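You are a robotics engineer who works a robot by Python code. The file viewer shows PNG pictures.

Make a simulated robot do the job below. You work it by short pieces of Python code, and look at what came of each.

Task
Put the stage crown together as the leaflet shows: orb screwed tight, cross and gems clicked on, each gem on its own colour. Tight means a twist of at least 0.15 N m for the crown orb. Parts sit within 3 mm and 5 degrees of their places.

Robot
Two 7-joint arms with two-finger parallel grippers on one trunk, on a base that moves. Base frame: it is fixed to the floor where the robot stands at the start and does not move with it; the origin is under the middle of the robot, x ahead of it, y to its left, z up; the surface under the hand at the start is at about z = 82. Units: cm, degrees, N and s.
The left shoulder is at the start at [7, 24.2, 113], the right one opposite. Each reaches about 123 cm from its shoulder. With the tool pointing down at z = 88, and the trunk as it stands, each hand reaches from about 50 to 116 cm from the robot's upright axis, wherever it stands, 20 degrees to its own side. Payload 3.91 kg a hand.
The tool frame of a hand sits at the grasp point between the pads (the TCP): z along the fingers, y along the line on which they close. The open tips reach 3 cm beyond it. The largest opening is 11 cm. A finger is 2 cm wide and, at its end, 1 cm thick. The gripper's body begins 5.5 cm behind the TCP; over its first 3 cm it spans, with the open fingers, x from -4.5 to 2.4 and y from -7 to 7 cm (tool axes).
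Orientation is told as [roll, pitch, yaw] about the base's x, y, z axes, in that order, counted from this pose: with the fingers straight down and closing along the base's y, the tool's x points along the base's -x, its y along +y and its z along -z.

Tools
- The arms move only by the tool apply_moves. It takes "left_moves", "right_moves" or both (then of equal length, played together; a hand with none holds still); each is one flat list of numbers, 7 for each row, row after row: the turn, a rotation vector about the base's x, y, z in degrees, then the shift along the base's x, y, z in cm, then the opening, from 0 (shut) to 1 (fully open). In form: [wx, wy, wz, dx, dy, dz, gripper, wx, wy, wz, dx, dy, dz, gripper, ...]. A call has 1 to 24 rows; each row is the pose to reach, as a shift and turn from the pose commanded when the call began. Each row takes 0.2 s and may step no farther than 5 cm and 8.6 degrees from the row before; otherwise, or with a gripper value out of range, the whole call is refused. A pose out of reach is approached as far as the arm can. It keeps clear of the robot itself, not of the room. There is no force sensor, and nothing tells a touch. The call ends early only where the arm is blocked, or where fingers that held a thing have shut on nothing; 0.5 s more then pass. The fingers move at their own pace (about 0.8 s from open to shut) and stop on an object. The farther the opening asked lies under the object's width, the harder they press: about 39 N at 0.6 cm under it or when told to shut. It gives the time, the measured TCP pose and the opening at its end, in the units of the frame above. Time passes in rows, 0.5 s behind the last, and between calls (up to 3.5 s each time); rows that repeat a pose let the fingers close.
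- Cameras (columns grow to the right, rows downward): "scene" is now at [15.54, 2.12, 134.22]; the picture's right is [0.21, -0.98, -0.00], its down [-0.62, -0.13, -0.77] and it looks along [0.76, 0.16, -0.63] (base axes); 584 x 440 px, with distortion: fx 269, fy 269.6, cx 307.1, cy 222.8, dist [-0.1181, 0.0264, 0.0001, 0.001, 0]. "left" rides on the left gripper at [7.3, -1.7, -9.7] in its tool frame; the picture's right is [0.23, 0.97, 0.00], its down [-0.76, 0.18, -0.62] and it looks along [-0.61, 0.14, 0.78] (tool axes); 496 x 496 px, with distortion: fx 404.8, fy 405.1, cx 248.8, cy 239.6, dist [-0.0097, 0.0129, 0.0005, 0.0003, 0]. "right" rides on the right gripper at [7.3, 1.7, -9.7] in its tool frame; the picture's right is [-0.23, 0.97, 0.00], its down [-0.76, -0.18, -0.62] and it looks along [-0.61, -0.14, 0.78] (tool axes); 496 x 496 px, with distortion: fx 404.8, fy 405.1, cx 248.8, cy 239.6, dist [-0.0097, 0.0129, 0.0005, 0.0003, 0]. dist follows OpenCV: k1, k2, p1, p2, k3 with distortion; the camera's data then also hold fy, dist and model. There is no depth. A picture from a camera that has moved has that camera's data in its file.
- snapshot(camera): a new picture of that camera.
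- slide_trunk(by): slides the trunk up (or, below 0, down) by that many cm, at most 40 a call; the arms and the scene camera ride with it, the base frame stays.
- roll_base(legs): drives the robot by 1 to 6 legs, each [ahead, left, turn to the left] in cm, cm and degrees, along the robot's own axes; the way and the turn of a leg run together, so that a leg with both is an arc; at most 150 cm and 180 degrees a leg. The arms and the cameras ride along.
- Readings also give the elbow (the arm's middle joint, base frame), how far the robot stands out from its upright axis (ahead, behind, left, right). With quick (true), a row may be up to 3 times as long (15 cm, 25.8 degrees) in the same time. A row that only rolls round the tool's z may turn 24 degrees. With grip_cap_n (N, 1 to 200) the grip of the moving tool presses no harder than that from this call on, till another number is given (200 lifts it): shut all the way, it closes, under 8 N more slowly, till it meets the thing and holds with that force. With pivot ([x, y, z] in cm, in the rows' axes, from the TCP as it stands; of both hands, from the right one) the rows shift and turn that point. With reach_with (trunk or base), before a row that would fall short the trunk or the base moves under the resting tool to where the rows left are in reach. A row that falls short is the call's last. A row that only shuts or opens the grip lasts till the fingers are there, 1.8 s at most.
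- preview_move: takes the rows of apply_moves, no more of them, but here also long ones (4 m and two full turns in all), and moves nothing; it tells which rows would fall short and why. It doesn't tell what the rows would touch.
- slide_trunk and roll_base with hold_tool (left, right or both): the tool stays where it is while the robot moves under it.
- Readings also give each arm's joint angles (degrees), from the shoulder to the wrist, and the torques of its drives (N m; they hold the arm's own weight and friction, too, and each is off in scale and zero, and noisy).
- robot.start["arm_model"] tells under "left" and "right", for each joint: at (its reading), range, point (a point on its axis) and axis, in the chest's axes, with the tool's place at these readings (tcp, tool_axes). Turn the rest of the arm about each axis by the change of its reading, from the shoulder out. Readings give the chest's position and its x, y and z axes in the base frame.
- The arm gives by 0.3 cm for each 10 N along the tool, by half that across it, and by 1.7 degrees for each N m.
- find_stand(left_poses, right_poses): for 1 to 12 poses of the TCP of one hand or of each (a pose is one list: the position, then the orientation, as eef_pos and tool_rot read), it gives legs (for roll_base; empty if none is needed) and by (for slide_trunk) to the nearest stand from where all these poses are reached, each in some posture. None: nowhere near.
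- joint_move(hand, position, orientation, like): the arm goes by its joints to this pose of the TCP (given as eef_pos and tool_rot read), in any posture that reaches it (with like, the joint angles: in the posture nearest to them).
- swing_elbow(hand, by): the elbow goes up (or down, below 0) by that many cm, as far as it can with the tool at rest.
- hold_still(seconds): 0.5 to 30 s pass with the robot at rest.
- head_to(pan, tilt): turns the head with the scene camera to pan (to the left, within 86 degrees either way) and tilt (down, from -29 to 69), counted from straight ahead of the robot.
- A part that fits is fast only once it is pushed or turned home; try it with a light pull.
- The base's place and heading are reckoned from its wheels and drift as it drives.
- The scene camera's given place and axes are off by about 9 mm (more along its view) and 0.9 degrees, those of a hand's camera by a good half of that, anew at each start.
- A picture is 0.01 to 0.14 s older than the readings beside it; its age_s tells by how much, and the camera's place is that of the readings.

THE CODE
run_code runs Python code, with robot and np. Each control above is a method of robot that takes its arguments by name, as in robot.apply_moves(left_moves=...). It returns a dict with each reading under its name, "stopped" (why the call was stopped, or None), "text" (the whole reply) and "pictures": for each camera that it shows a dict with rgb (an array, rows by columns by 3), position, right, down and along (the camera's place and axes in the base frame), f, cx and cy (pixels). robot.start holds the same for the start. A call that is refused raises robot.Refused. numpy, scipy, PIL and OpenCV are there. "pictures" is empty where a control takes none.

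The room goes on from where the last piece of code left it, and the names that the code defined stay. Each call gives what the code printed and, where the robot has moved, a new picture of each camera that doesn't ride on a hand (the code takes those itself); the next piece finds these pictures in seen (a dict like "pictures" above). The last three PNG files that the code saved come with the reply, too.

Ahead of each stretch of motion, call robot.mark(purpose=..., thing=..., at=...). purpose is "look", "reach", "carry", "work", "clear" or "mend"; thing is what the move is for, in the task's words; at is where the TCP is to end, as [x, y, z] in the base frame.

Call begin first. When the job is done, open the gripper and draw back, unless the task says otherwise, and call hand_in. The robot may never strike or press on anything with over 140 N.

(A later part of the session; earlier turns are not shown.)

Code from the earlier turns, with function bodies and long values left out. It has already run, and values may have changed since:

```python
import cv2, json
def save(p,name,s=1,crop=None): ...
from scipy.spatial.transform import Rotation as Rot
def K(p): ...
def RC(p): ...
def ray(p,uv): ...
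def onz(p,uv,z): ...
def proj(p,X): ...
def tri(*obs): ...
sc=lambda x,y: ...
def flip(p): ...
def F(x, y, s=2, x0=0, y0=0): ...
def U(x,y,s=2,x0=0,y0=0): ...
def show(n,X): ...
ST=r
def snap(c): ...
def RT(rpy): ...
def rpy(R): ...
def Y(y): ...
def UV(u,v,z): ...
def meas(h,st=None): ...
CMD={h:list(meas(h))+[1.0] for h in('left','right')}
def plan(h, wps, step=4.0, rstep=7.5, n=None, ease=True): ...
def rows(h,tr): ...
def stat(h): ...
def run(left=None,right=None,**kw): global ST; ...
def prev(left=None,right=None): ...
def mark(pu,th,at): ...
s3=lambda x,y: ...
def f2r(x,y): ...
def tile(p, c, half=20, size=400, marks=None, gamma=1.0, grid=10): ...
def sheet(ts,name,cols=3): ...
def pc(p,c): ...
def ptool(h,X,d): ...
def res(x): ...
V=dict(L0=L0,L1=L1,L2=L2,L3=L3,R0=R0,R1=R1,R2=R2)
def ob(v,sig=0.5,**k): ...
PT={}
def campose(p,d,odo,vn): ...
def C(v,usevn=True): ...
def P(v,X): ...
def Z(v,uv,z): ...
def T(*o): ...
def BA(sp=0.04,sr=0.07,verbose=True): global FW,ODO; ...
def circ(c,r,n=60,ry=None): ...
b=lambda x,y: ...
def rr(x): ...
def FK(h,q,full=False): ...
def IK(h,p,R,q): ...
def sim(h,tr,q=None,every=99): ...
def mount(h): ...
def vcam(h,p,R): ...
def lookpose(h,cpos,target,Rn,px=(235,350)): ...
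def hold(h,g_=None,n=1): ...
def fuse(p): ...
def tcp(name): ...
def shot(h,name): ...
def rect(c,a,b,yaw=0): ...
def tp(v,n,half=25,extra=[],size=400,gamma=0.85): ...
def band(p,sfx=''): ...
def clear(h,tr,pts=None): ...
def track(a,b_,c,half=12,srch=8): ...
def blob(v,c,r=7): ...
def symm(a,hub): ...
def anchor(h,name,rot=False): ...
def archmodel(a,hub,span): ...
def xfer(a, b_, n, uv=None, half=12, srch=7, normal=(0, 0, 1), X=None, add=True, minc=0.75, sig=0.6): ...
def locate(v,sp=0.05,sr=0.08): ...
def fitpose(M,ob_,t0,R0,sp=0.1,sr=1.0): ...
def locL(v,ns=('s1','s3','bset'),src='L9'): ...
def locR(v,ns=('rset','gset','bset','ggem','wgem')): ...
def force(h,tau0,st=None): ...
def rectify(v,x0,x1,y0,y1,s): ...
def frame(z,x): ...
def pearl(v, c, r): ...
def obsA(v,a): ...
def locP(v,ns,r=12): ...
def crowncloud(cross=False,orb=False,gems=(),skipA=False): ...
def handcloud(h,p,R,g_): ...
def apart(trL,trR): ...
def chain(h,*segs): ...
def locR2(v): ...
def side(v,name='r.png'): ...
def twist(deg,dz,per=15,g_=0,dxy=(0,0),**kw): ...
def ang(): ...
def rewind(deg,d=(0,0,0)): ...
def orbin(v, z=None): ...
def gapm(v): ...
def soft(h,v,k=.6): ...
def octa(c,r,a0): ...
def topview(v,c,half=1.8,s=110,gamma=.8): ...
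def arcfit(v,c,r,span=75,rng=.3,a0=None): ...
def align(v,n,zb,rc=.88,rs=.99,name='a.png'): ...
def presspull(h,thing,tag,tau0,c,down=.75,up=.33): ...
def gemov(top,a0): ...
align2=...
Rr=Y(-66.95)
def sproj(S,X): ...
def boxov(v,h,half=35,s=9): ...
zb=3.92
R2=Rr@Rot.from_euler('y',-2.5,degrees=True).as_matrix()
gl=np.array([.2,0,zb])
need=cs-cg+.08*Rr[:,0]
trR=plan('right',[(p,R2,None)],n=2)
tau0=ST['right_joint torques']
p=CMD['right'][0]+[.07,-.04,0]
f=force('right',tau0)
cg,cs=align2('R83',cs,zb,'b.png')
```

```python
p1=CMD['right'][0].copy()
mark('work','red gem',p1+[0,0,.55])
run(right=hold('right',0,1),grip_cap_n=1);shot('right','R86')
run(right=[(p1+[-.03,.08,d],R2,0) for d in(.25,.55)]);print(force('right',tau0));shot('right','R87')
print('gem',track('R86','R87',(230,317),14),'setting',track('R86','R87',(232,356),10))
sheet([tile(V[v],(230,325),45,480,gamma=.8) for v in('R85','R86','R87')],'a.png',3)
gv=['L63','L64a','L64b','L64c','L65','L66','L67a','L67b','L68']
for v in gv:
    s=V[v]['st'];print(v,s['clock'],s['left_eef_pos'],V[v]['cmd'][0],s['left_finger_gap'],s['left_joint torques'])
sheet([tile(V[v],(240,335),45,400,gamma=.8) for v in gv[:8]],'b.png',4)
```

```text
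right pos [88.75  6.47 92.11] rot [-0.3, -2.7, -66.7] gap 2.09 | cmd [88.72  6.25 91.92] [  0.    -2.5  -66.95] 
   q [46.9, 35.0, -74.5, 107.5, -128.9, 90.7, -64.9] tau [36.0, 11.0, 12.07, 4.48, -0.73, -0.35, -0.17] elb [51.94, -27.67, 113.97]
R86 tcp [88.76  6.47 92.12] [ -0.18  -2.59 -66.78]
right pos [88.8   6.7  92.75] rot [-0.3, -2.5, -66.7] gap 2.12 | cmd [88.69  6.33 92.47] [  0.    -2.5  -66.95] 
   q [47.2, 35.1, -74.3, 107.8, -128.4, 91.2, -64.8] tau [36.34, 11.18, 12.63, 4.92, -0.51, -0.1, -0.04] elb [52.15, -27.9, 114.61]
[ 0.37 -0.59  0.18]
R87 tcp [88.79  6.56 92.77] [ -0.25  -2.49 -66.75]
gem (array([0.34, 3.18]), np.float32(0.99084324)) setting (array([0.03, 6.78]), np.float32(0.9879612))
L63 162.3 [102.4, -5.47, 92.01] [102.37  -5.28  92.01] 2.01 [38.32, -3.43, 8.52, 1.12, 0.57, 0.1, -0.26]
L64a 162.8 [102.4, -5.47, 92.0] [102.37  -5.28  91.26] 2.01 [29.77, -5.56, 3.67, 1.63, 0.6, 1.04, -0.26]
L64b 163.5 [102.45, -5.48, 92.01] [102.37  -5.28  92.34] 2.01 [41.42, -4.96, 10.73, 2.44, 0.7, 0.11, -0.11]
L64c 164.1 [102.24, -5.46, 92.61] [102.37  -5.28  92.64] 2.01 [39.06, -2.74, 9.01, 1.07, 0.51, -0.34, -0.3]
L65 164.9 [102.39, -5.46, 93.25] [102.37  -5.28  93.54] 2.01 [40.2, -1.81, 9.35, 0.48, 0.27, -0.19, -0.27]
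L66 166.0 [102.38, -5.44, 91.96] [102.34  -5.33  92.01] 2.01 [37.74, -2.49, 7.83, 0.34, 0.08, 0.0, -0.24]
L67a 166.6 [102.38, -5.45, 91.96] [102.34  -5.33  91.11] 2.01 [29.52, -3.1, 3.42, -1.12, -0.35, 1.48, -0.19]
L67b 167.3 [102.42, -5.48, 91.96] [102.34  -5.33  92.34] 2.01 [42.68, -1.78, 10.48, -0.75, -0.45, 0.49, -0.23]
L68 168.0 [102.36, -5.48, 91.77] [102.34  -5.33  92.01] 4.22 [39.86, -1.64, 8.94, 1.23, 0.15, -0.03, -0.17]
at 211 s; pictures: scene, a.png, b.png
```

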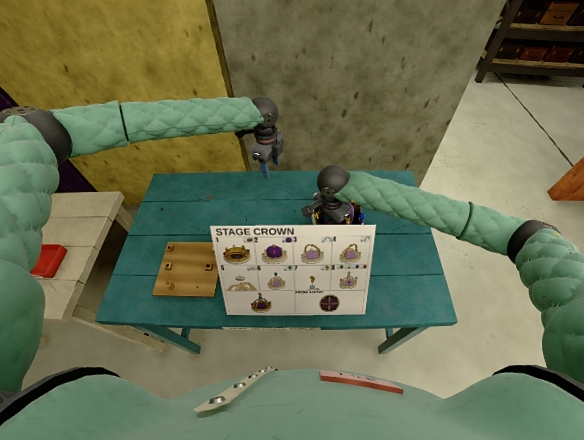

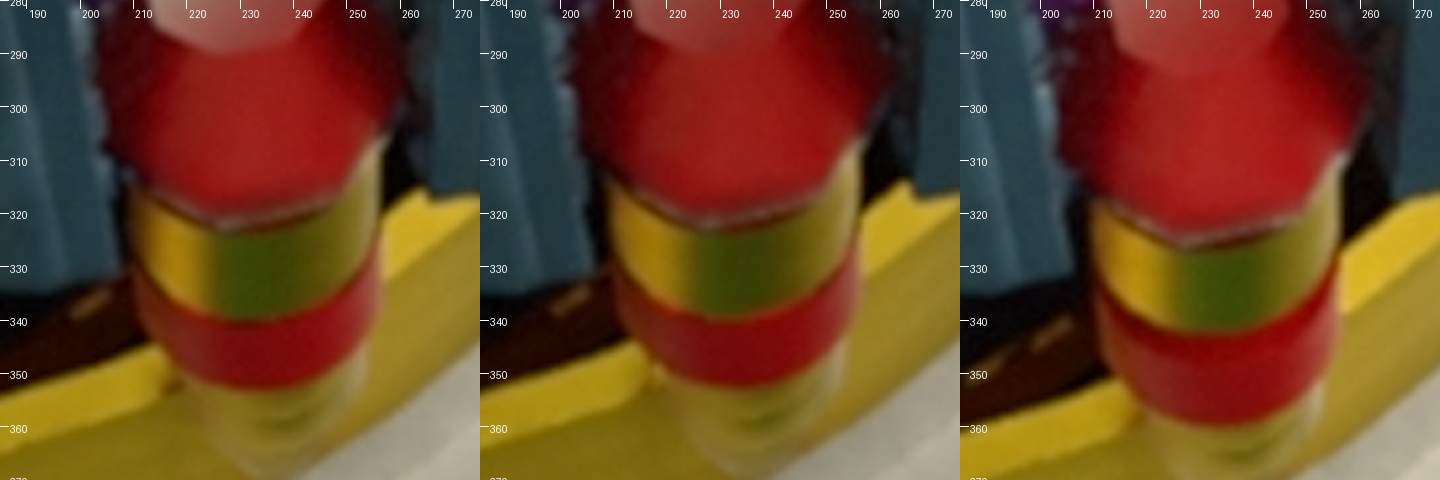

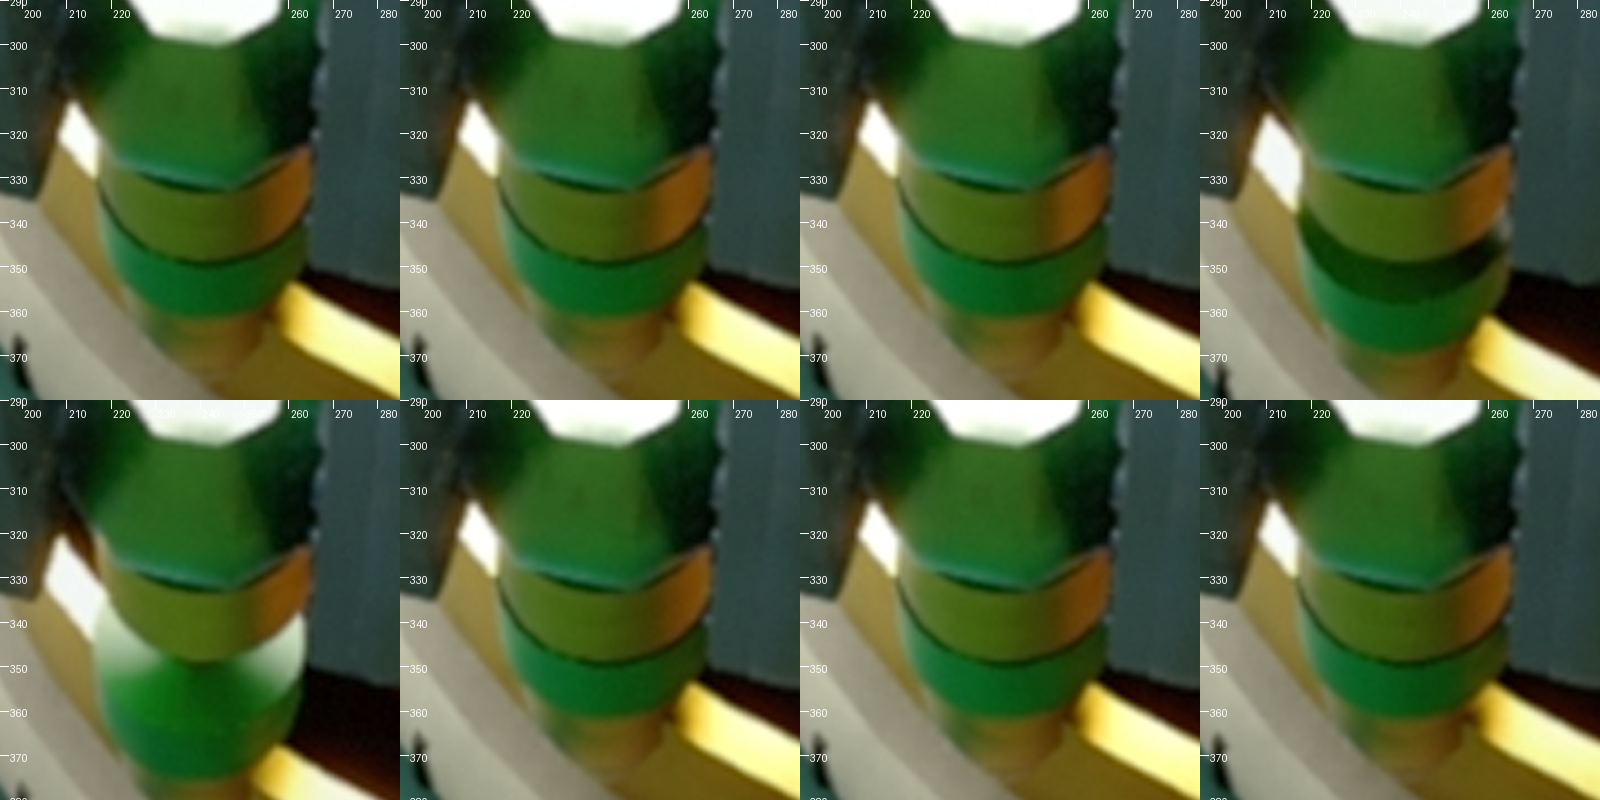

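```python
p1=CMD['right'][0].copy()
mark('mend','red gem',p1+[0,0,1.6])
run(right=[(p1+[0,-.03,d],R2,0) for d in(.2,.4)]);shot('right','R88');print(force('right',tau0))
print('gem',track('R87','R88',(230,320),14),'setting',track('R87','R88',(232,362),9))
sheet([tile(V[v],(230,325),50,480,gamma=.8) for v in('R86','R87','R88')],'a.png',3)
```

```text
right pos [88.77  6.43 93.05] rot [-0.2, -2.5, -66.7] gap 2.12 | cmd [88.69  6.3  92.87] [  0.    -2.5  -66.95] 
   q [47.3, 35.2, -74.2, 108.1, -128.2, 91.3, -64.8] tau [36.56, 11.56, 11.92, 4.33, -0.68, 0.1, -0.12] elb [52.16, -28.02, 114.56]
R88 tcp [88.78  6.42 92.99] [ -0.19  -2.44 -66.74]
[0.4  0.32 1.07]
gem (array([-0.34,  0.26]), np.float32(0.983925)) setting (array([-0.2 ,  4.98]), np.float32(0.9910328))
at 212 s; pictures: scene, a.png
```

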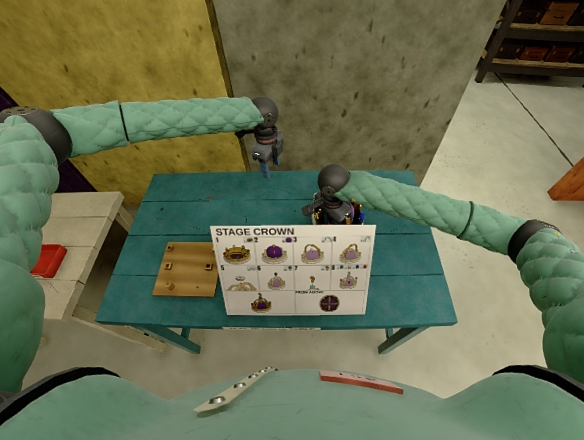

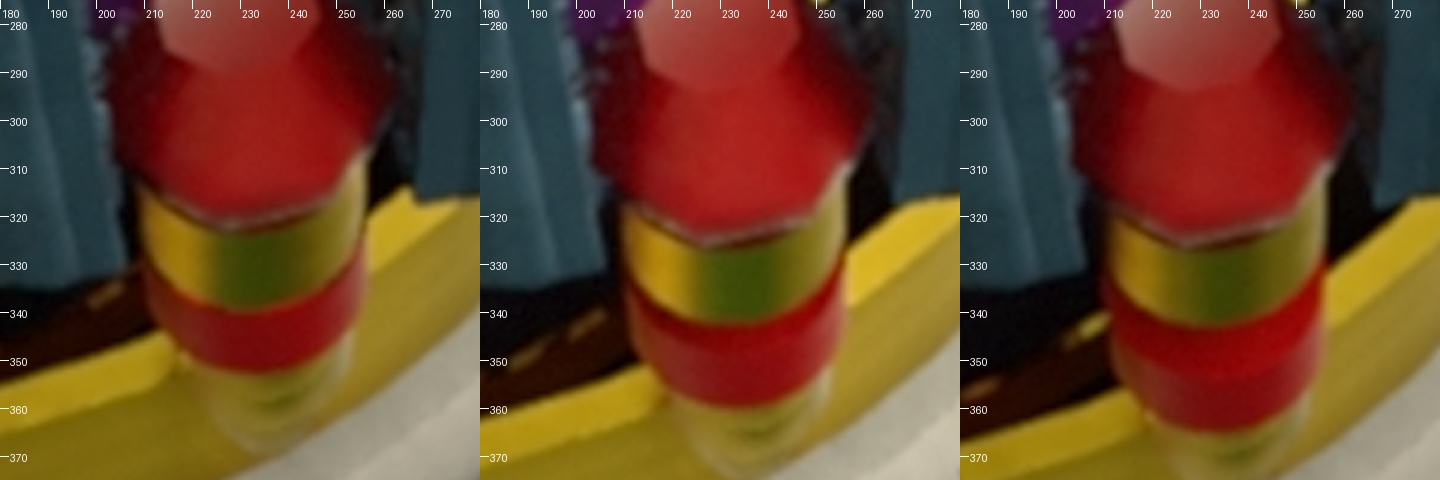

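```python
p1=CMD['right'][0].copy()
run(right=hold('right',0,1),grip_cap_n=200)
run(right=[(p1+[0,0,d],R2,0) for d in(.6,1.3)]);shot('right','R89')
zb=4.15;cg,cs=align2('R89',cs,zb)
sheet([tile(V[v],(230,305),55,480,gamma=.8) for v in('R82','R88','R89')],'b.png',3)
```

```text
right pos [88.78  6.43 93.04] rot [-0.4, -2.3, -66.7] gap 1.99 | cmd [88.69  6.3  92.87] [  0.    -2.5  -66.95] 
   q [47.3, 35.2, -74.2, 108.0, -128.1, 91.3, -64.8] tau [36.27, 11.47, 12.88, 4.65, -0.83, 0.03, -0.13] elb [52.16, -28.02, 114.56]
right pos [88.61  6.48 94.37] rot [-0.4, -2.3, -66.7] gap 1.99 | cmd [88.69  6.3  94.17] [  0.    -2.5  -66.95] 
   q [47.9, 35.4, -73.8, 109.0, -127.4, 92.3, -64.4] tau [37.65, 10.2, 12.96, 5.08, -0.69, 0.11, -0.13] elb [52.32, -27.99, 115.33]
R89 tcp [88.66  6.37 94.39] [ -0.39  -2.32 -66.76]
collar [88.61  6.45 90.25] [0.27 0.02 4.14] setting [88.71  6.33 86.93] need [ 0.1  -0.12 -2.12] 3.47 3.12
at 213 s; pictures: scene, a.png, b.png
```

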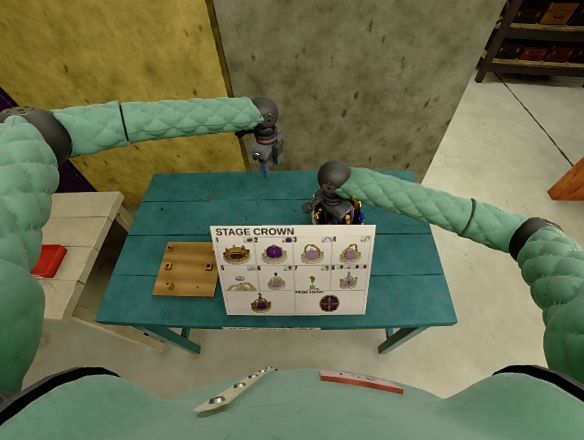

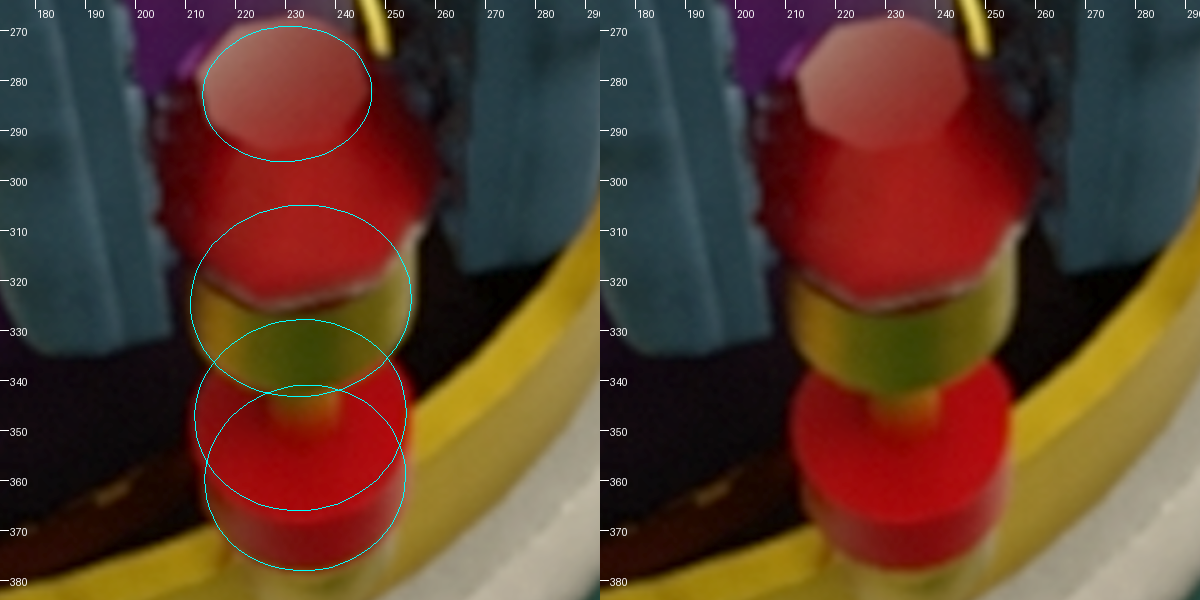

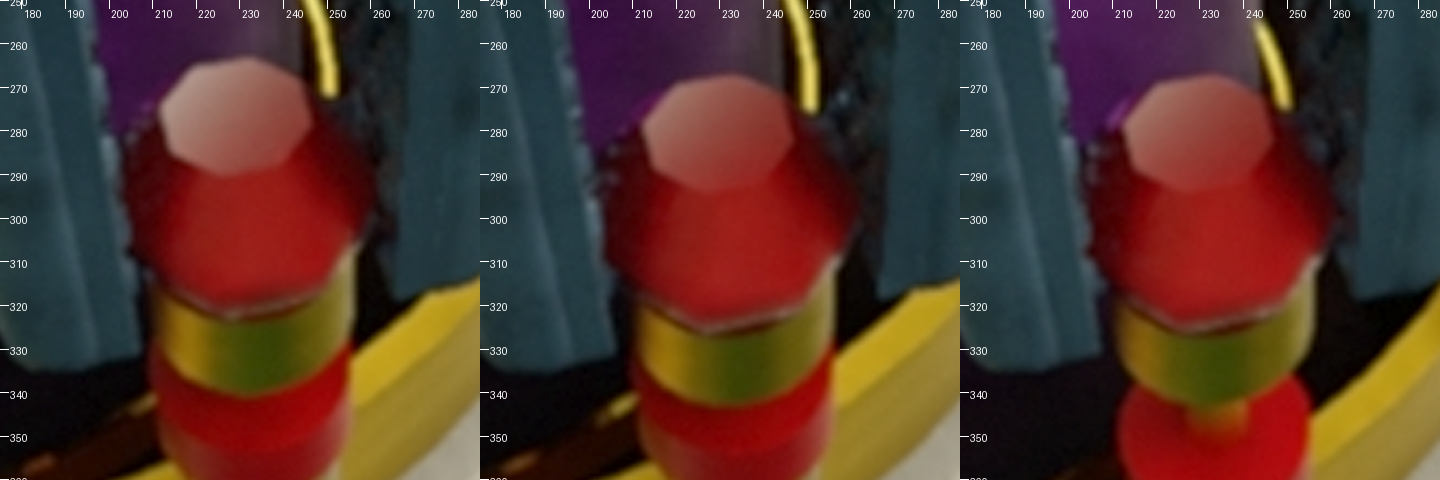

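```python
p=CMD['right'][0]+[.03,-.01,0]
mark('mend','red gem',p-[0,0,2.1])
run(right=[(p-[0,0,d],R2,0) for d in(.55,1.08)])
shot('right','R90');cg,cs=align2('R90',cs,zb,'b.png');tau0=ST['right_joint torques']
nd=(cs-cg)[:2]-[.055,-.14];print('true need',nd)
if np.linalg.norm(nd)<.13:
    p=CMD['right'][0]+np.r_[.8*nd,0]
    run(right=[(p-[0,0,d],R2,0) for d in(.2,.6,1.03)])
    shot('right','R91');print(force('right',tau0));cg,cs=align2('R91',cs,zb)
```

```text
right pos [88.64  6.48 93.15] rot [-0.4, -2.3, -66.7] gap 1.99 | cmd [88.72  6.29 93.09] [  0.    -2.5  -66.95] 
   q [47.5, 35.1, -74.3, 108.1, -128.1, 91.4, -64.6] tau [36.93, 11.55, 12.88, 5.01, -0.51, 0.0, -0.36] elb [51.98, -27.91, 114.73]
R90 tcp [88.67  6.44 93.2 ] [ -0.33  -2.32 -66.76]
collar [88.64  6.54 89.05] [0.27 0.03 4.14] setting [88.71  6.29 86.93] need [ 0.07 -0.25 -0.92] 3.66 3.31
true need [ 0.02 -0.11]
right pos [88.66  6.43 92.32] rot [-0.1, -2.5, -66.6] gap 1.99 | cmd [88.74  6.2  92.06] [  0.    -2.5  -66.95] 
   q [47.1, 35.1, -74.6, 107.6, -128.5, 90.6, -64.9] tau [33.4, 14.27, 9.81, 1.62, -0.81, 0.2, -0.12] elb [52.35, -27.9, 114.34]
R91 tcp [88.74  6.4  92.37] [ -0.12  -2.46 -66.69]
[-0.66  2.15  8.15]
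collar [88.73  6.47 88.23] [0.25 0.03 4.14] setting [88.78  6.31 86.93] need [ 0.05 -0.16 -0.1 ] 3.15 3.32
at 215 s; pictures: scene, b.png, a.png
```

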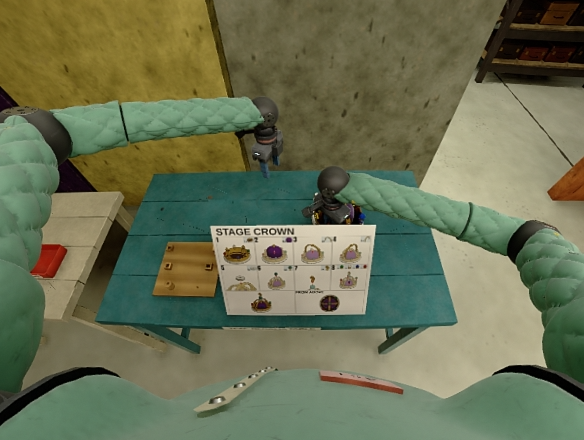

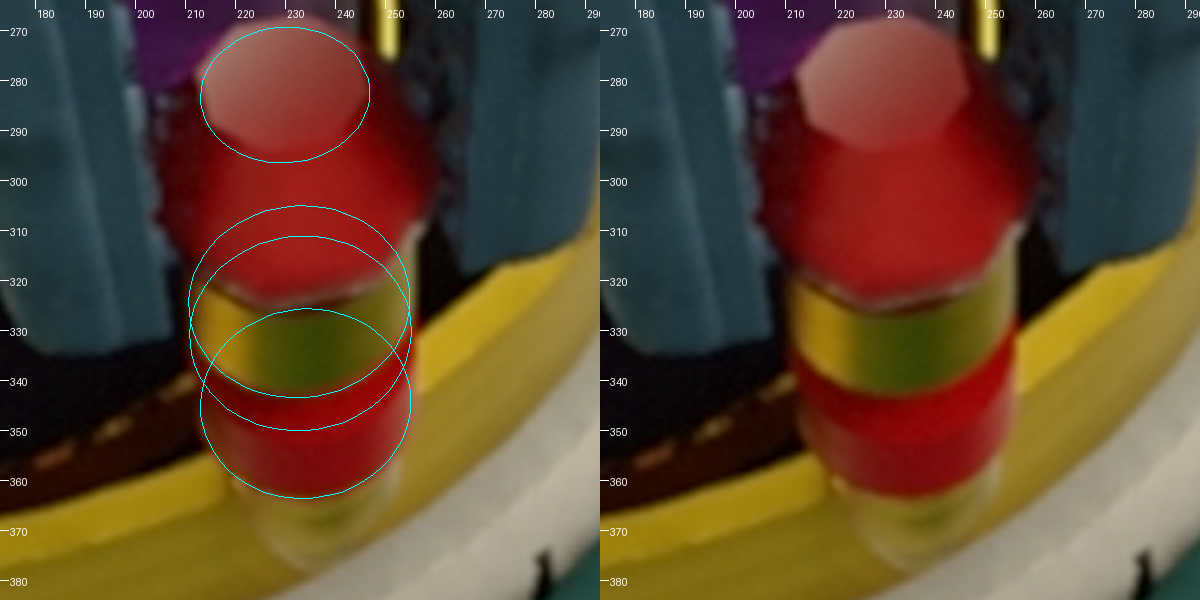

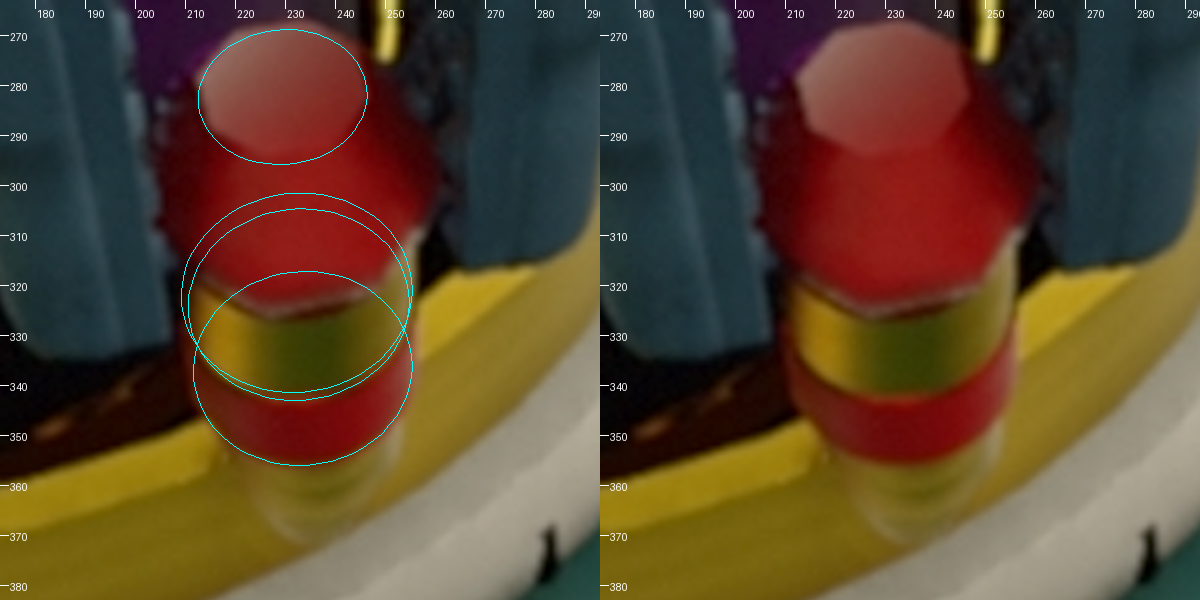

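```python
p0=CMD['right'][0]+[0,.06,0]
mark('work','red gem',p0+[0,0,.25])
run(right=[(p0-[0,0,d],R2,0) for d in(.45,.85)]);print(force('right',tau0));shot('right','R92')
run(right=[(p0-[0,0,.4],R2,0),(p0,R2,0)]);print(force('right',tau0));shot('right','R93')
run(right=hold('right',0,1),grip_cap_n=1);print(force('right',tau0));shot('right','R94')
for a,b in(('R91','R92'),('R92','R93'),('R93','R94')):print(track(a,b,(230,320),14),track(a,b,(232,357),10))
sheet([tile(V[v],(230,325),45,480,gamma=.8) for v in('R92','R93','R94')],'a.png',3)
```

```text
right pos [88.66  6.44 92.32] rot [-0.1, -2.5, -66.6] gap 1.99 | cmd [88.74  6.26 91.21] [  0.    -2.5  -66.95] 
   q [47.2, 35.0, -74.7, 107.3, -128.5, 90.5, -65.1] tau [25.23, 12.59, 2.44, -3.18, -0.76, -0.68, -0.21] elb [52.35, -27.75, 114.45]
[-3.81 -0.64 26.14]
R92 tcp [88.74  6.41 92.37] [ -0.12  -2.47 -66.68]
right pos [88.67  6.43 92.31] rot [-0.3, -2.4, -66.7] gap 1.99 | cmd [88.74  6.26 92.06] [  0.    -2.5  -66.95] 
   q [47.3, 35.1, -74.7, 107.5, -128.3, 90.7, -65.0] tau [36.53, 13.02, 12.74, 0.97, -1.39, -0.18, -0.2] elb [52.3, -27.99, 114.47]
[-4.39  2.63  5.97]
R93 tcp [88.69  6.39 92.38] [ -0.28  -2.36 -66.68]
right pos [88.67  6.43 92.31] rot [-0.2, -2.2, -66.9] gap 2.09 | cmd [88.74  6.26 92.06] [  0.    -2.5  -66.95] 
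   q [47.2, 35.1, -74.6, 107.5, -128.3, 90.6, -64.7] tau [35.75, 12.66, 12.68, 2.89, -1.31, 0.05, 0.0] elb [52.21, -27.57, 114.28]
[-2.38  2.06  3.56]
R94 tcp [88.72  6.43 92.37] [ -0.22  -2.28 -66.97]
(array([ 0.02, -0.01]), np.float32(0.99836445)) (array([ 0.08, -0.08]), np.float32(0.99791455))
(array([-0.03, -0.02]), np.float32(0.99753135)) (array([-0.05, -0.08]), np.float32(0.9967775))
(array([0.16, 0.02]), np.float32(0.9960026)) (array([ 0.3 , -0.32]), np.float32(0.9933973))
at 217 s; pictures: scene, a.png
```

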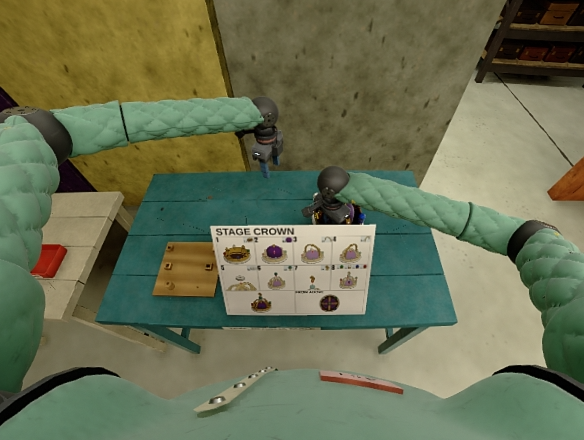

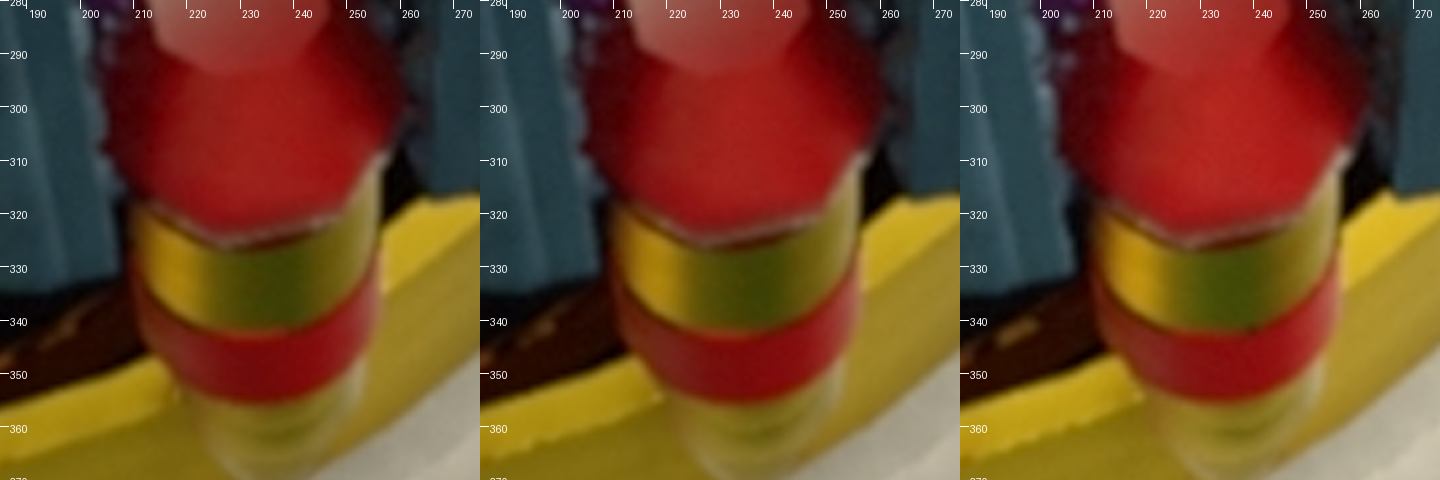

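```python
p1=CMD['right'][0]+[-.06,.06,0]
run(right=[(p1-[0,0,d],R2,0) for d in(.15,.3)]);print(force('right',tau0));shot('right','R95')
print(track('R94','R95',(230,320),14),track('R94','R95',(232,357),10))
```

```text
right pos [88.84  6.31 92.23] rot [-0.1, -2.5, -66.8] gap 2.14 | cmd [88.68  6.32 91.76] [  0.    -2.5  -66.95] 
   q [47.1, 35.2, -74.7, 107.5, -128.6, 90.3, -64.7] tau [33.35, 11.61, 11.05, 3.56, -0.8, 0.04, -0.1] elb [52.01, -27.65, 114.43]
[-0.56  0.3   5.17]
R95 tcp [88.86  6.35 92.25] [ -0.06  -2.42 -66.91]
(array([-0.37, -2.1 ]), np.float32(0.98946506)) (array([ 0.01, -1.63]), np.float32(0.98650044))
at 218 s; pictures: scene
```

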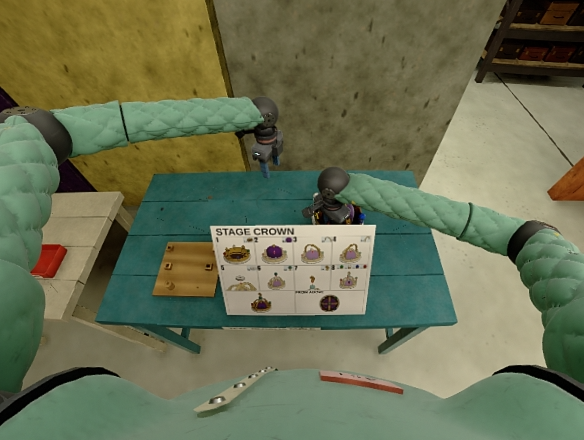

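```python
p1=CMD['right'][0].copy()
mark('work','red gem',p1+[0,0,.6])
for i,ds in enumerate([(.15,.3,.38),(.46,),(.53,),(.6,),(.67,),(.74,)]):
    run(right=[(p1+[0,0,d],R2,0) for d in ds]);v='R96'+'abcdef'[i];shot('right',v)
    g=track('R95',v,(230,318),14)[0];s=track('R95',v,(232,357),9)[0];print('>>',ds[-1],force('right',tau0),'gem',g,'setting',s)
    if s[1]>.7:break
sheet([tile(V[v],(230,325),45,600,gamma=.8) for v in('R95',v)],'a.png',2)
```

```text
right pos [88.83  6.31 92.23] rot [-0.1, -2.5, -66.8] gap 2.13 | cmd [88.68  6.32 92.14] [  0.    -2.5  -66.95] 
   q [47.1, 35.2, -74.8, 107.6, -128.7, 90.4, -64.6] tau [38.67, 10.71, 14.95, 5.67, -0.56, 0.22, -0.13] elb [52.01, -27.65, 114.43]
R96a tcp [88.85  6.35 92.25] [ -0.08  -2.44 -66.92]
>> 0.38 [ 0.16  0.54 -3.78] gem [0.18 0.01] setting [0.05 0.03]
right pos [88.83  6.32 92.27] rot [0.0, -2.6, -66.9] gap 2.14 | cmd [88.68  6.32 92.22] [  0.    -2.5  -66.95] 
   q [47.1, 35.2, -74.8, 107.7, -128.7, 90.4, -64.5] tau [38.04, 11.58, 12.04, 7.75, -0.26, 0.15, -0.02] elb [52.01, -27.65, 114.43]
R96b tcp [88.85  6.36 92.29] [  0.01  -2.51 -66.98]
>> 0.46 [ 2.63 -1.04 -3.69] gem [0.18 0.53] setting [0.12 0.35]
right pos [88.67  6.45 92.34] rot [-0.1, -2.6, -66.9] gap 2.14 | cmd [88.68  6.32 92.29] [  0.    -2.5  -66.95] 
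   q [47.2, 35.3, -74.8, 107.9, -128.7, 90.5, -64.4] tau [37.57, 10.53, 15.57, 6.91, -0.31, 0.07, -0.16] elb [52.18, -27.9, 114.38]
R96c tcp [88.67  6.45 92.39] [ -0.08  -2.56 -66.92]
>> 0.53 [ 0.99 -0.65 -5.11] gem [0.41 1.71] setting [0.12 1.25]
at 220 s; pictures: scene, a.png
```

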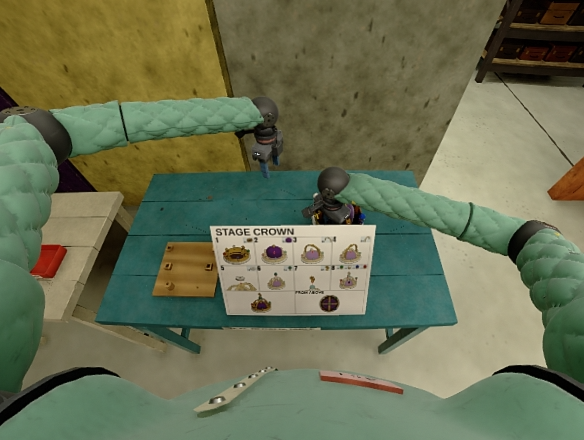

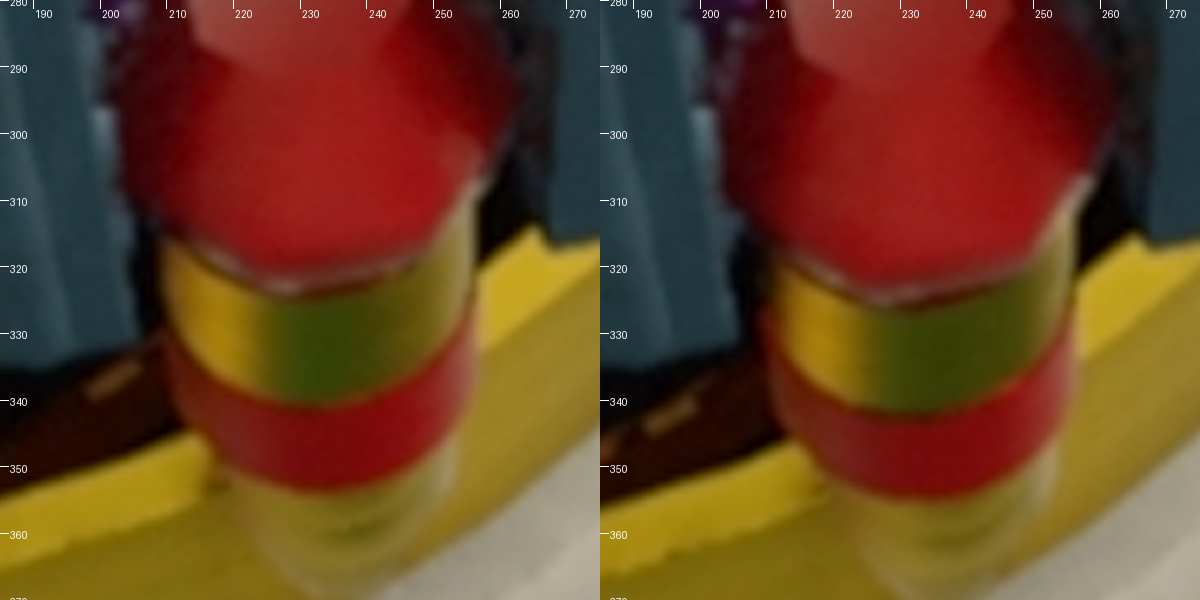

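```python
mark('clear','red gem',CMD['right'][0]+[0,0,3.3])
run(right=hold('right',.38,1));shot('right','R97')
print(track('R96c','R97',(230,318),14),track('R96c','R97',(232,357),9),force('right',tau0))
sheet([tile(V[v],(230,325),45,600,gamma=.8) for v in('R96c','R97')],'a.png',2)
for v in ['L63','L64b','L66','L67a','L67b','L68']:
    print(v,'gem',track('L64a',v,(241,325),14)[0],'collar',track('L64a',v,(240,345),8)[0],'setting',track('L64a',v,(239,363),9)[0],'band',track('L64a',v,(262,360),12)[0],force('left',V['L65']['st']['left_joint torques'],V[v]['st']))
```

```text
right pos [88.59  6.45 92.38] rot [-0.1, -2.5, -66.9] gap 4.22 | cmd [88.68  6.32 92.29] [  0.    -2.5  -66.95] 
   q [47.2, 35.2, -74.7, 107.8, -128.6, 90.6, -64.5] tau [36.33, 11.03, 13.37, 4.65, -0.77, -0.11, -0.17] elb [52.42, -27.84, 114.6]
R97 tcp [88.63  6.52 92.46] [ -0.08  -2.51 -66.97]
(array([0.04, 0.55]), np.float32(0.9730281)) (array([0.16, 0.08]), np.float32(0.99700975)) [-1.14  0.02  0.69]
L63 gem [0.45 0.03] collar [-0.09  0.06] setting [-0.03  0.1 ] band [-0.1   0.06] [1.2  1.38 2.41]
L64b gem [0.1  0.01] collar [0.16 0.07] setting [-0.2  0.1] band [-0.37  0.24] [ 2.46  1.57 -2.62]
L66 gem [0.46 0.04] collar [-0.03  0.07] setting [-0.01  0.08] band [-0.43  0.27] [-0.35  1.1   3.96]
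L67a gem [0.44 0.04] collar [0.06 0.11] setting [-0.18  0.17] band [-0.58 -0.12] [-3.05  7.36 18.85]
L67b gem [0.41 0.03] collar [0.06 0.1 ] setting [-0.24  0.24] band [-0.68 -0.09] [-3.29  2.89 -0.13]
L68 gem [ 0.36 -1.12] collar [-0.97 -0.81] setting [ 0.24 -0.24] band [-1.21 -0.74] [0.22 0.51 0.72]
at 220 s; pictures: scene, a.png
```

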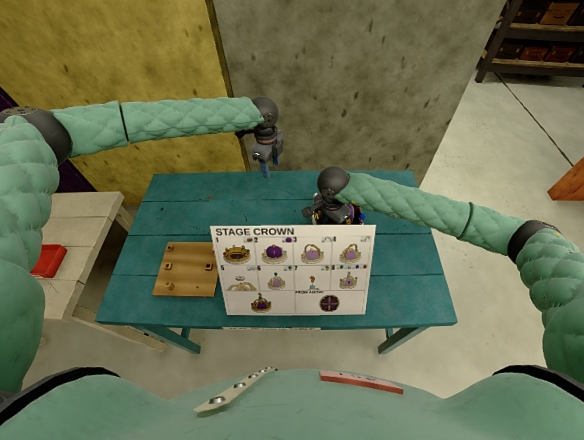

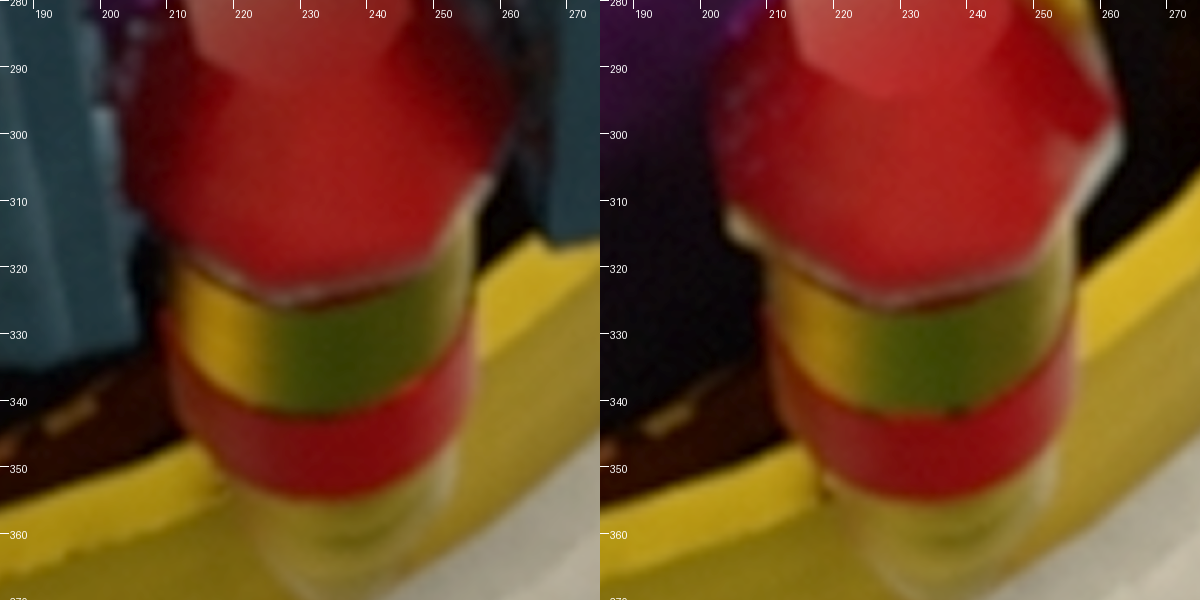

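```python
pr=CMD['right'][0].copy()
trR=plan('right',[(pr+[-.1,.1,3.2],None,None),(UV(80,30.5,97),Rr,None),(UV(80.2,22,98),Rr,.5),(UV(79.5,12,100),Y(-60),.7),(UV(74,2,103),Y(-45),.8)],step=3.8)
gp=np.array([102.34,-5.33,92.01]);Rl=V['L66']['cmd'][1]
trL=plan('left',[((111,6,100.5),Y(-170),.42),(gp+[3,-.2,6],Rl,None),(gp+[.2,0,3.6],None,None),(gp,None,None)],step=3.0)
print(len(trL),len(trR))
clear('right',trR[1:],crowncloud(True,True,'gwb')[:-1]);clear('right',trR[2:],crowncloud(True,True,'gwbr')[:-1]);clear('right',trR);clear('left',trL,crowncloud(True,True,'wbr')[:-1]);clear('left',trL);apart(trL,trR);prev(left=trL,right=trR)
print(np.array([r[0] for r in trR[:4]]),np.array([r[0] for r in trL[-5:]]))
def ovl(v,names,c,half):return tile(V[v],c,half,600,[P(v,PT[n])[0] for n in names],gamma=.8)
sheet([ovl('R61',['BR2','BR3','BR4','BR5'],(100,290),100),ovl('R72',['AL1','AL2','AL3','AL4'],(100,280),100)],'a.png',2)
```

```text
13 12
right clear fingers/body/cam/wrist/fore/upper [ 1.39  1.23 11.19  7.89  7.88 41.25] q [  46.   73.  -68.  121. -111.   79. -106.]
right clear fingers/body/cam/wrist/fore/upper [ 1.39  1.74 11.19  9.41  9.4  45.37] q [  46.   73.  -68.  121. -111.   79. -106.]
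right clear fingers/body/cam/wrist/fore/upper [ 9.07  3.94  3.65  7.02  1.5  26.63] q [  46.   73.  -68.  121. -111.   79. -106.]
left clear fingers/body/cam/wrist/fore/upper [ 0.    2.36 11.92  4.16  3.81 36.37] q [  74.    6. -104.   68.   80.  -69. -117.]
left clear fingers/body/cam/wrist/fore/upper [24.78 20.63 29.18 23.48 12.25 12.96] q [  74.    6. -104.   68.   80.  -69. -117.]
hands apart [12. 13. 16. 17. 18. 18. 17. 17. 17. 17. 18. 20. 20.]
every row is in reach
every row is in reach
[[88.64  6.42 94.53]
 [87.56  5.31 96.34]
 [85.38  2.01 97.11]
 [84.29 -1.27 97.52]] [[107.05  -4.57  98.8 ]
 [105.34  -5.53  98.01]
 [102.87  -5.36  96.27]
 [102.38  -5.33  93.75]
 [102.34  -5.33  92.01]]
at 220 s; pictures: scene, a.png
```

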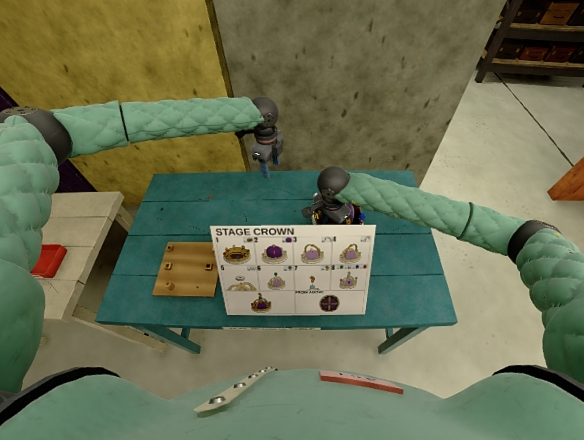

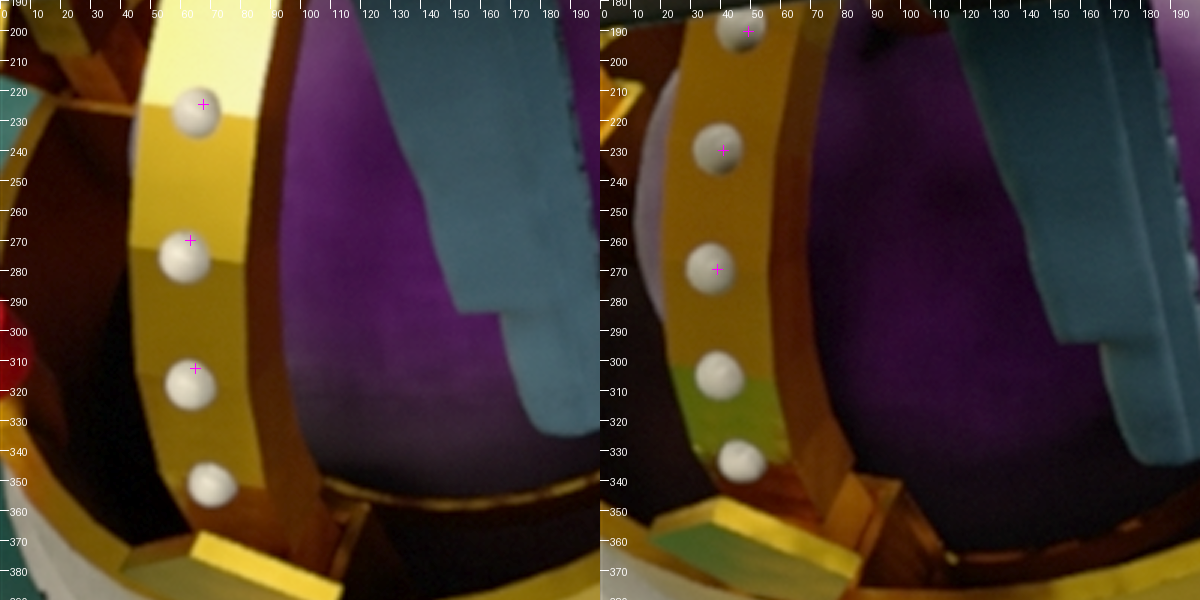

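```python
trR=plan('right',[(pr+[-.1,.1,3.2],None,None),(UV(79.5,31,97),None,None),(UV(80.1,22,98),Rr,.5),(UV(79.5,12,100),Y(-60),.7),(UV(74,2,103),Y(-45),.8)],step=3.8)
C1=crowncloud(True,True,'wbr')[:-1];C1=C1[np.linalg.norm(C1[:,:2]-PT['gset'][:2],axis=1)>.2]
m1=clear('right',trR[1:],crowncloud(True,True,'gwb')[:-1]);m2=clear('right',trR);m3=clear('left',trL,C1)
assert min(m1.min(),m2.min(),m3.min())>.8
mark('clear','red gem',trR[-1][0])
run(right=trR,grip_cap_n=200)
V['S12']=snap('scene');shot('right','R98')
mark('reach','green gem',gp)
run(left=trL);shot('left','L78');tau0=ST['left_joint torques']
print(track('L68','L78',(241,325),14),track('L68','L78',(239,363),9),track('L67b','L78',(239,363),9))
sheet([tile(V[v],(240,320),70,480,gamma=.8) for v in('L67b','L68','L78')],'a.png',3)
```

```text
right clear fingers/body/cam/wrist/fore/upper [ 1.81  1.54 11.64  8.27  8.26 41.26] q [  46.   73.  -68.  121. -111.   79. -106.]
right clear fingers/body/cam/wrist/fore/upper [ 8.66  3.17  2.91  6.54  1.5  26.63] q [  46.   73.  -68.  121. -111.   79. -106.]
left clear fingers/body/cam/wrist/fore/upper [ 0.88  2.36 11.92  4.16  3.81 36.37] q [  74.    6. -104.   68.   80.  -69. -117.]
right pos [ 70.5  -22.13 103.19] rot [0.1, 0.1, -44.9] gap 8.92 | cmd [ 70.6  -22.41 103.  ] [  0.   0. -45.] 
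   q [45.6, 73.6, -67.3, 122.7, -111.3, 79.2, -105.9] tau [24.47, 29.62, 13.54, 1.99, -0.69, 0.07, -0.09] elb [25.21, -42.55, 133.51]
R98 tcp [ 70.58 -22.18 103.22] [  0.08   0.15 -44.89]
left pos [102.71  -5.7   91.94] rot [0.1, -0.2, 158.0] gap 4.59 | cmd [102.34  -5.33  92.01] [  0.     0.   158.05] 
   q [74.3, 6.4, -104.5, 68.7, 80.4, -69.2, -116.6] tau [40.46, -1.75, 9.01, 0.94, 0.18, -0.08, -0.28] elb [94.28, 41.02, 129.55]
L78 tcp [102.79  -5.59  91.78] [  0.02  -0.16 157.96]
(array([  4.17, -26.75]), np.float32(0.48070675)) (array([  8.95, -13.18]), np.float32(0.7335584)) (array([ 10.45, -18.2 ]), np.float32(0.68922496))
at 228 s; pictures: scene, a.png
```

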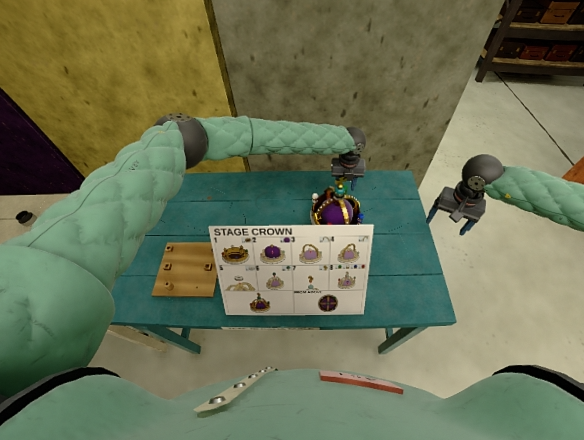

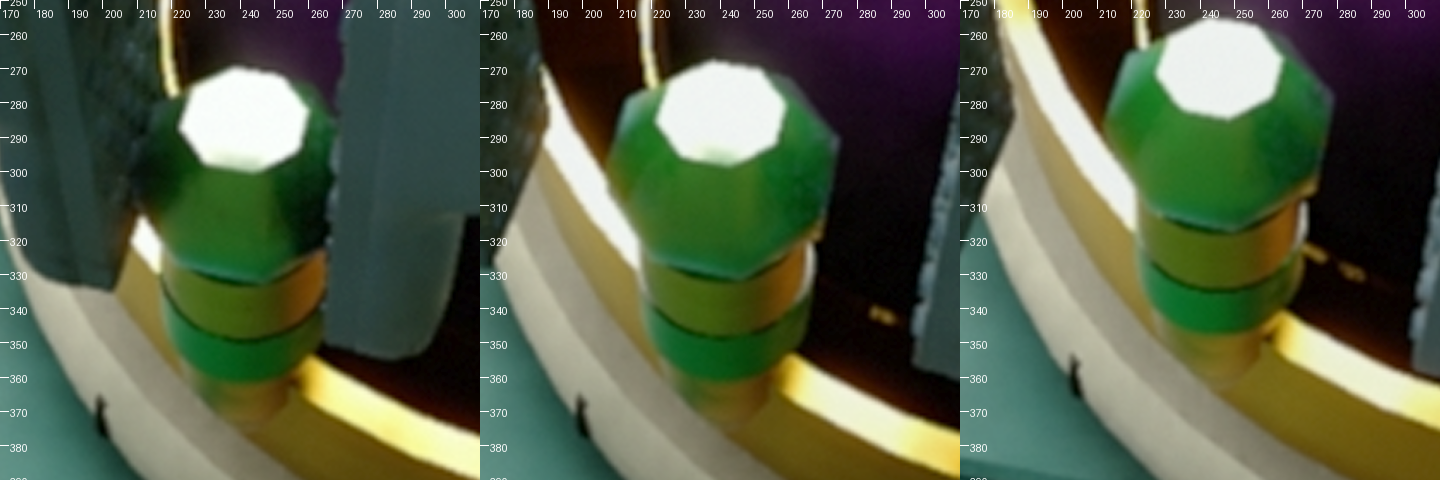

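```python
t,R=tcp('L78');gt=Z('L78',(245.5,270),90.83);print(gt,R.T@(gt-t))
t2,R2_=tcp('L67b');g2=Z('L67b',(241,285),90.83);print(g2,R2_.T@(g2-t2))
d=(gt-t)-(g2-t2);d[2]=0;print(d)
p=CMD['left'][0]+.85*d
run(left=[(p,Rl,.42)]);shot('left','L79');tau0=ST['left_joint torques']
def topc(v):
    im=flip(V[v]).astype(float)[245:315,212:275].min(2);m=im>200;n,l=cv2.connectedComponents(m.astype(np.uint8));k=1+np.argmax(np.bincount(l.ravel())[1:]);yy,xx=np.nonzero(l==k);return np.array([xx.mean()+212,yy.mean()+245])
print(topc('L67b'),topc('L78'),topc('L79'))
```

```text
[102.22  -5.33  90.83] [-0.62 -0.03  0.95]
[102.35  -5.46  90.83] [-0.1  -0.    1.09]
[-0.47  0.21  0.  ]
left pos [102.4   -5.48  91.85] rot [0.1, -0.1, 158.0] gap 4.59 | cmd [101.94  -5.15  92.01] [  0.     0.   158.05] 
   q [74.2, 6.7, -104.6, 69.5, 80.0, -69.2, -116.1] tau [39.86, -2.54, 9.04, 0.64, 0.27, -0.2, -0.27] elb [94.59, 41.41, 129.94]
L79 tcp [102.38  -5.4   91.73] [  0.01  -0.11 158.02]
[241.3  284.33] [245.54 269.56] [239.32 278.68]
at 228 s; pictures: scene
```

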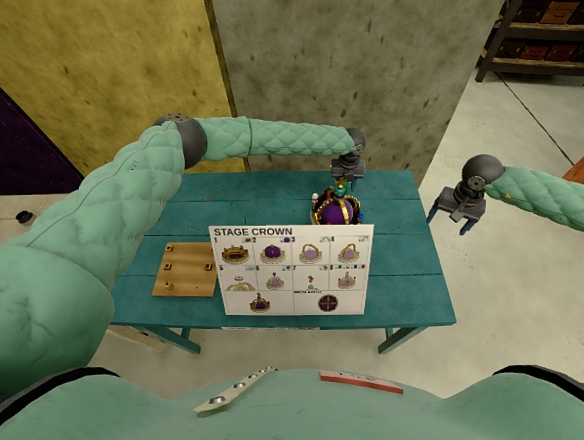

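```python
t,R=tcp('L79');e=R.T@(Z('L79',topc('L79'),90.83)-t);print(e)
run(left=[(CMD['left'][0]+.8*e[1]*Rl[:,1],Rl,.42)]);shot('left','L80')
t,R=tcp('L80');e=R.T@(Z('L80',topc('L80'),90.83)-t);print(e);tau0=ST['left_joint torques']
if abs(e[1])<.07:
    run(left=hold('left',0,1),grip_cap_n=1);shot('left','L81');print(force('left',tau0),topc('L80'),topc('L81'))
    sheet([tile(V[v],(240,320),60,600,gamma=.8) for v in('L80','L81')],'a.png',2)
```

```text
[-0.19  0.07  0.9 ]
left pos [102.3   -5.55  91.91] rot [0.1, -0.2, 158.0] gap 4.59 | cmd [101.92  -5.21  92.01] [  0.     0.   158.05] 
   q [74.2, 6.7, -104.5, 69.6, 80.0, -69.2, -116.0] tau [40.23, -2.01, 9.01, 1.03, 0.14, -0.21, -0.18] elb [94.59, 41.32, 129.99]
L80 tcp [102.34  -5.48  91.8 ] [ -0.    -0.21 157.97]
[-0.19 -0.02  0.97]
left pos [102.34  -5.52  91.94] rot [0.1, -0.3, 158.0] gap 2.11 | cmd [101.92  -5.21  92.01] [  0.     0.   158.05] 
   q [74.2, 6.7, -104.4, 69.6, 80.0, -69.3, -116.0] tau [39.78, -4.05, 8.96, 2.2, 0.55, -0.11, -0.14] elb [94.58, 41.57, 129.63]
L81 tcp [102.38  -5.45  91.83] [  0.03  -0.29 157.97]
[ 1.96  0.64 -0.17] [242.17 280.72] [241.13 281.03]
at 231 s; pictures: scene, a.png
```

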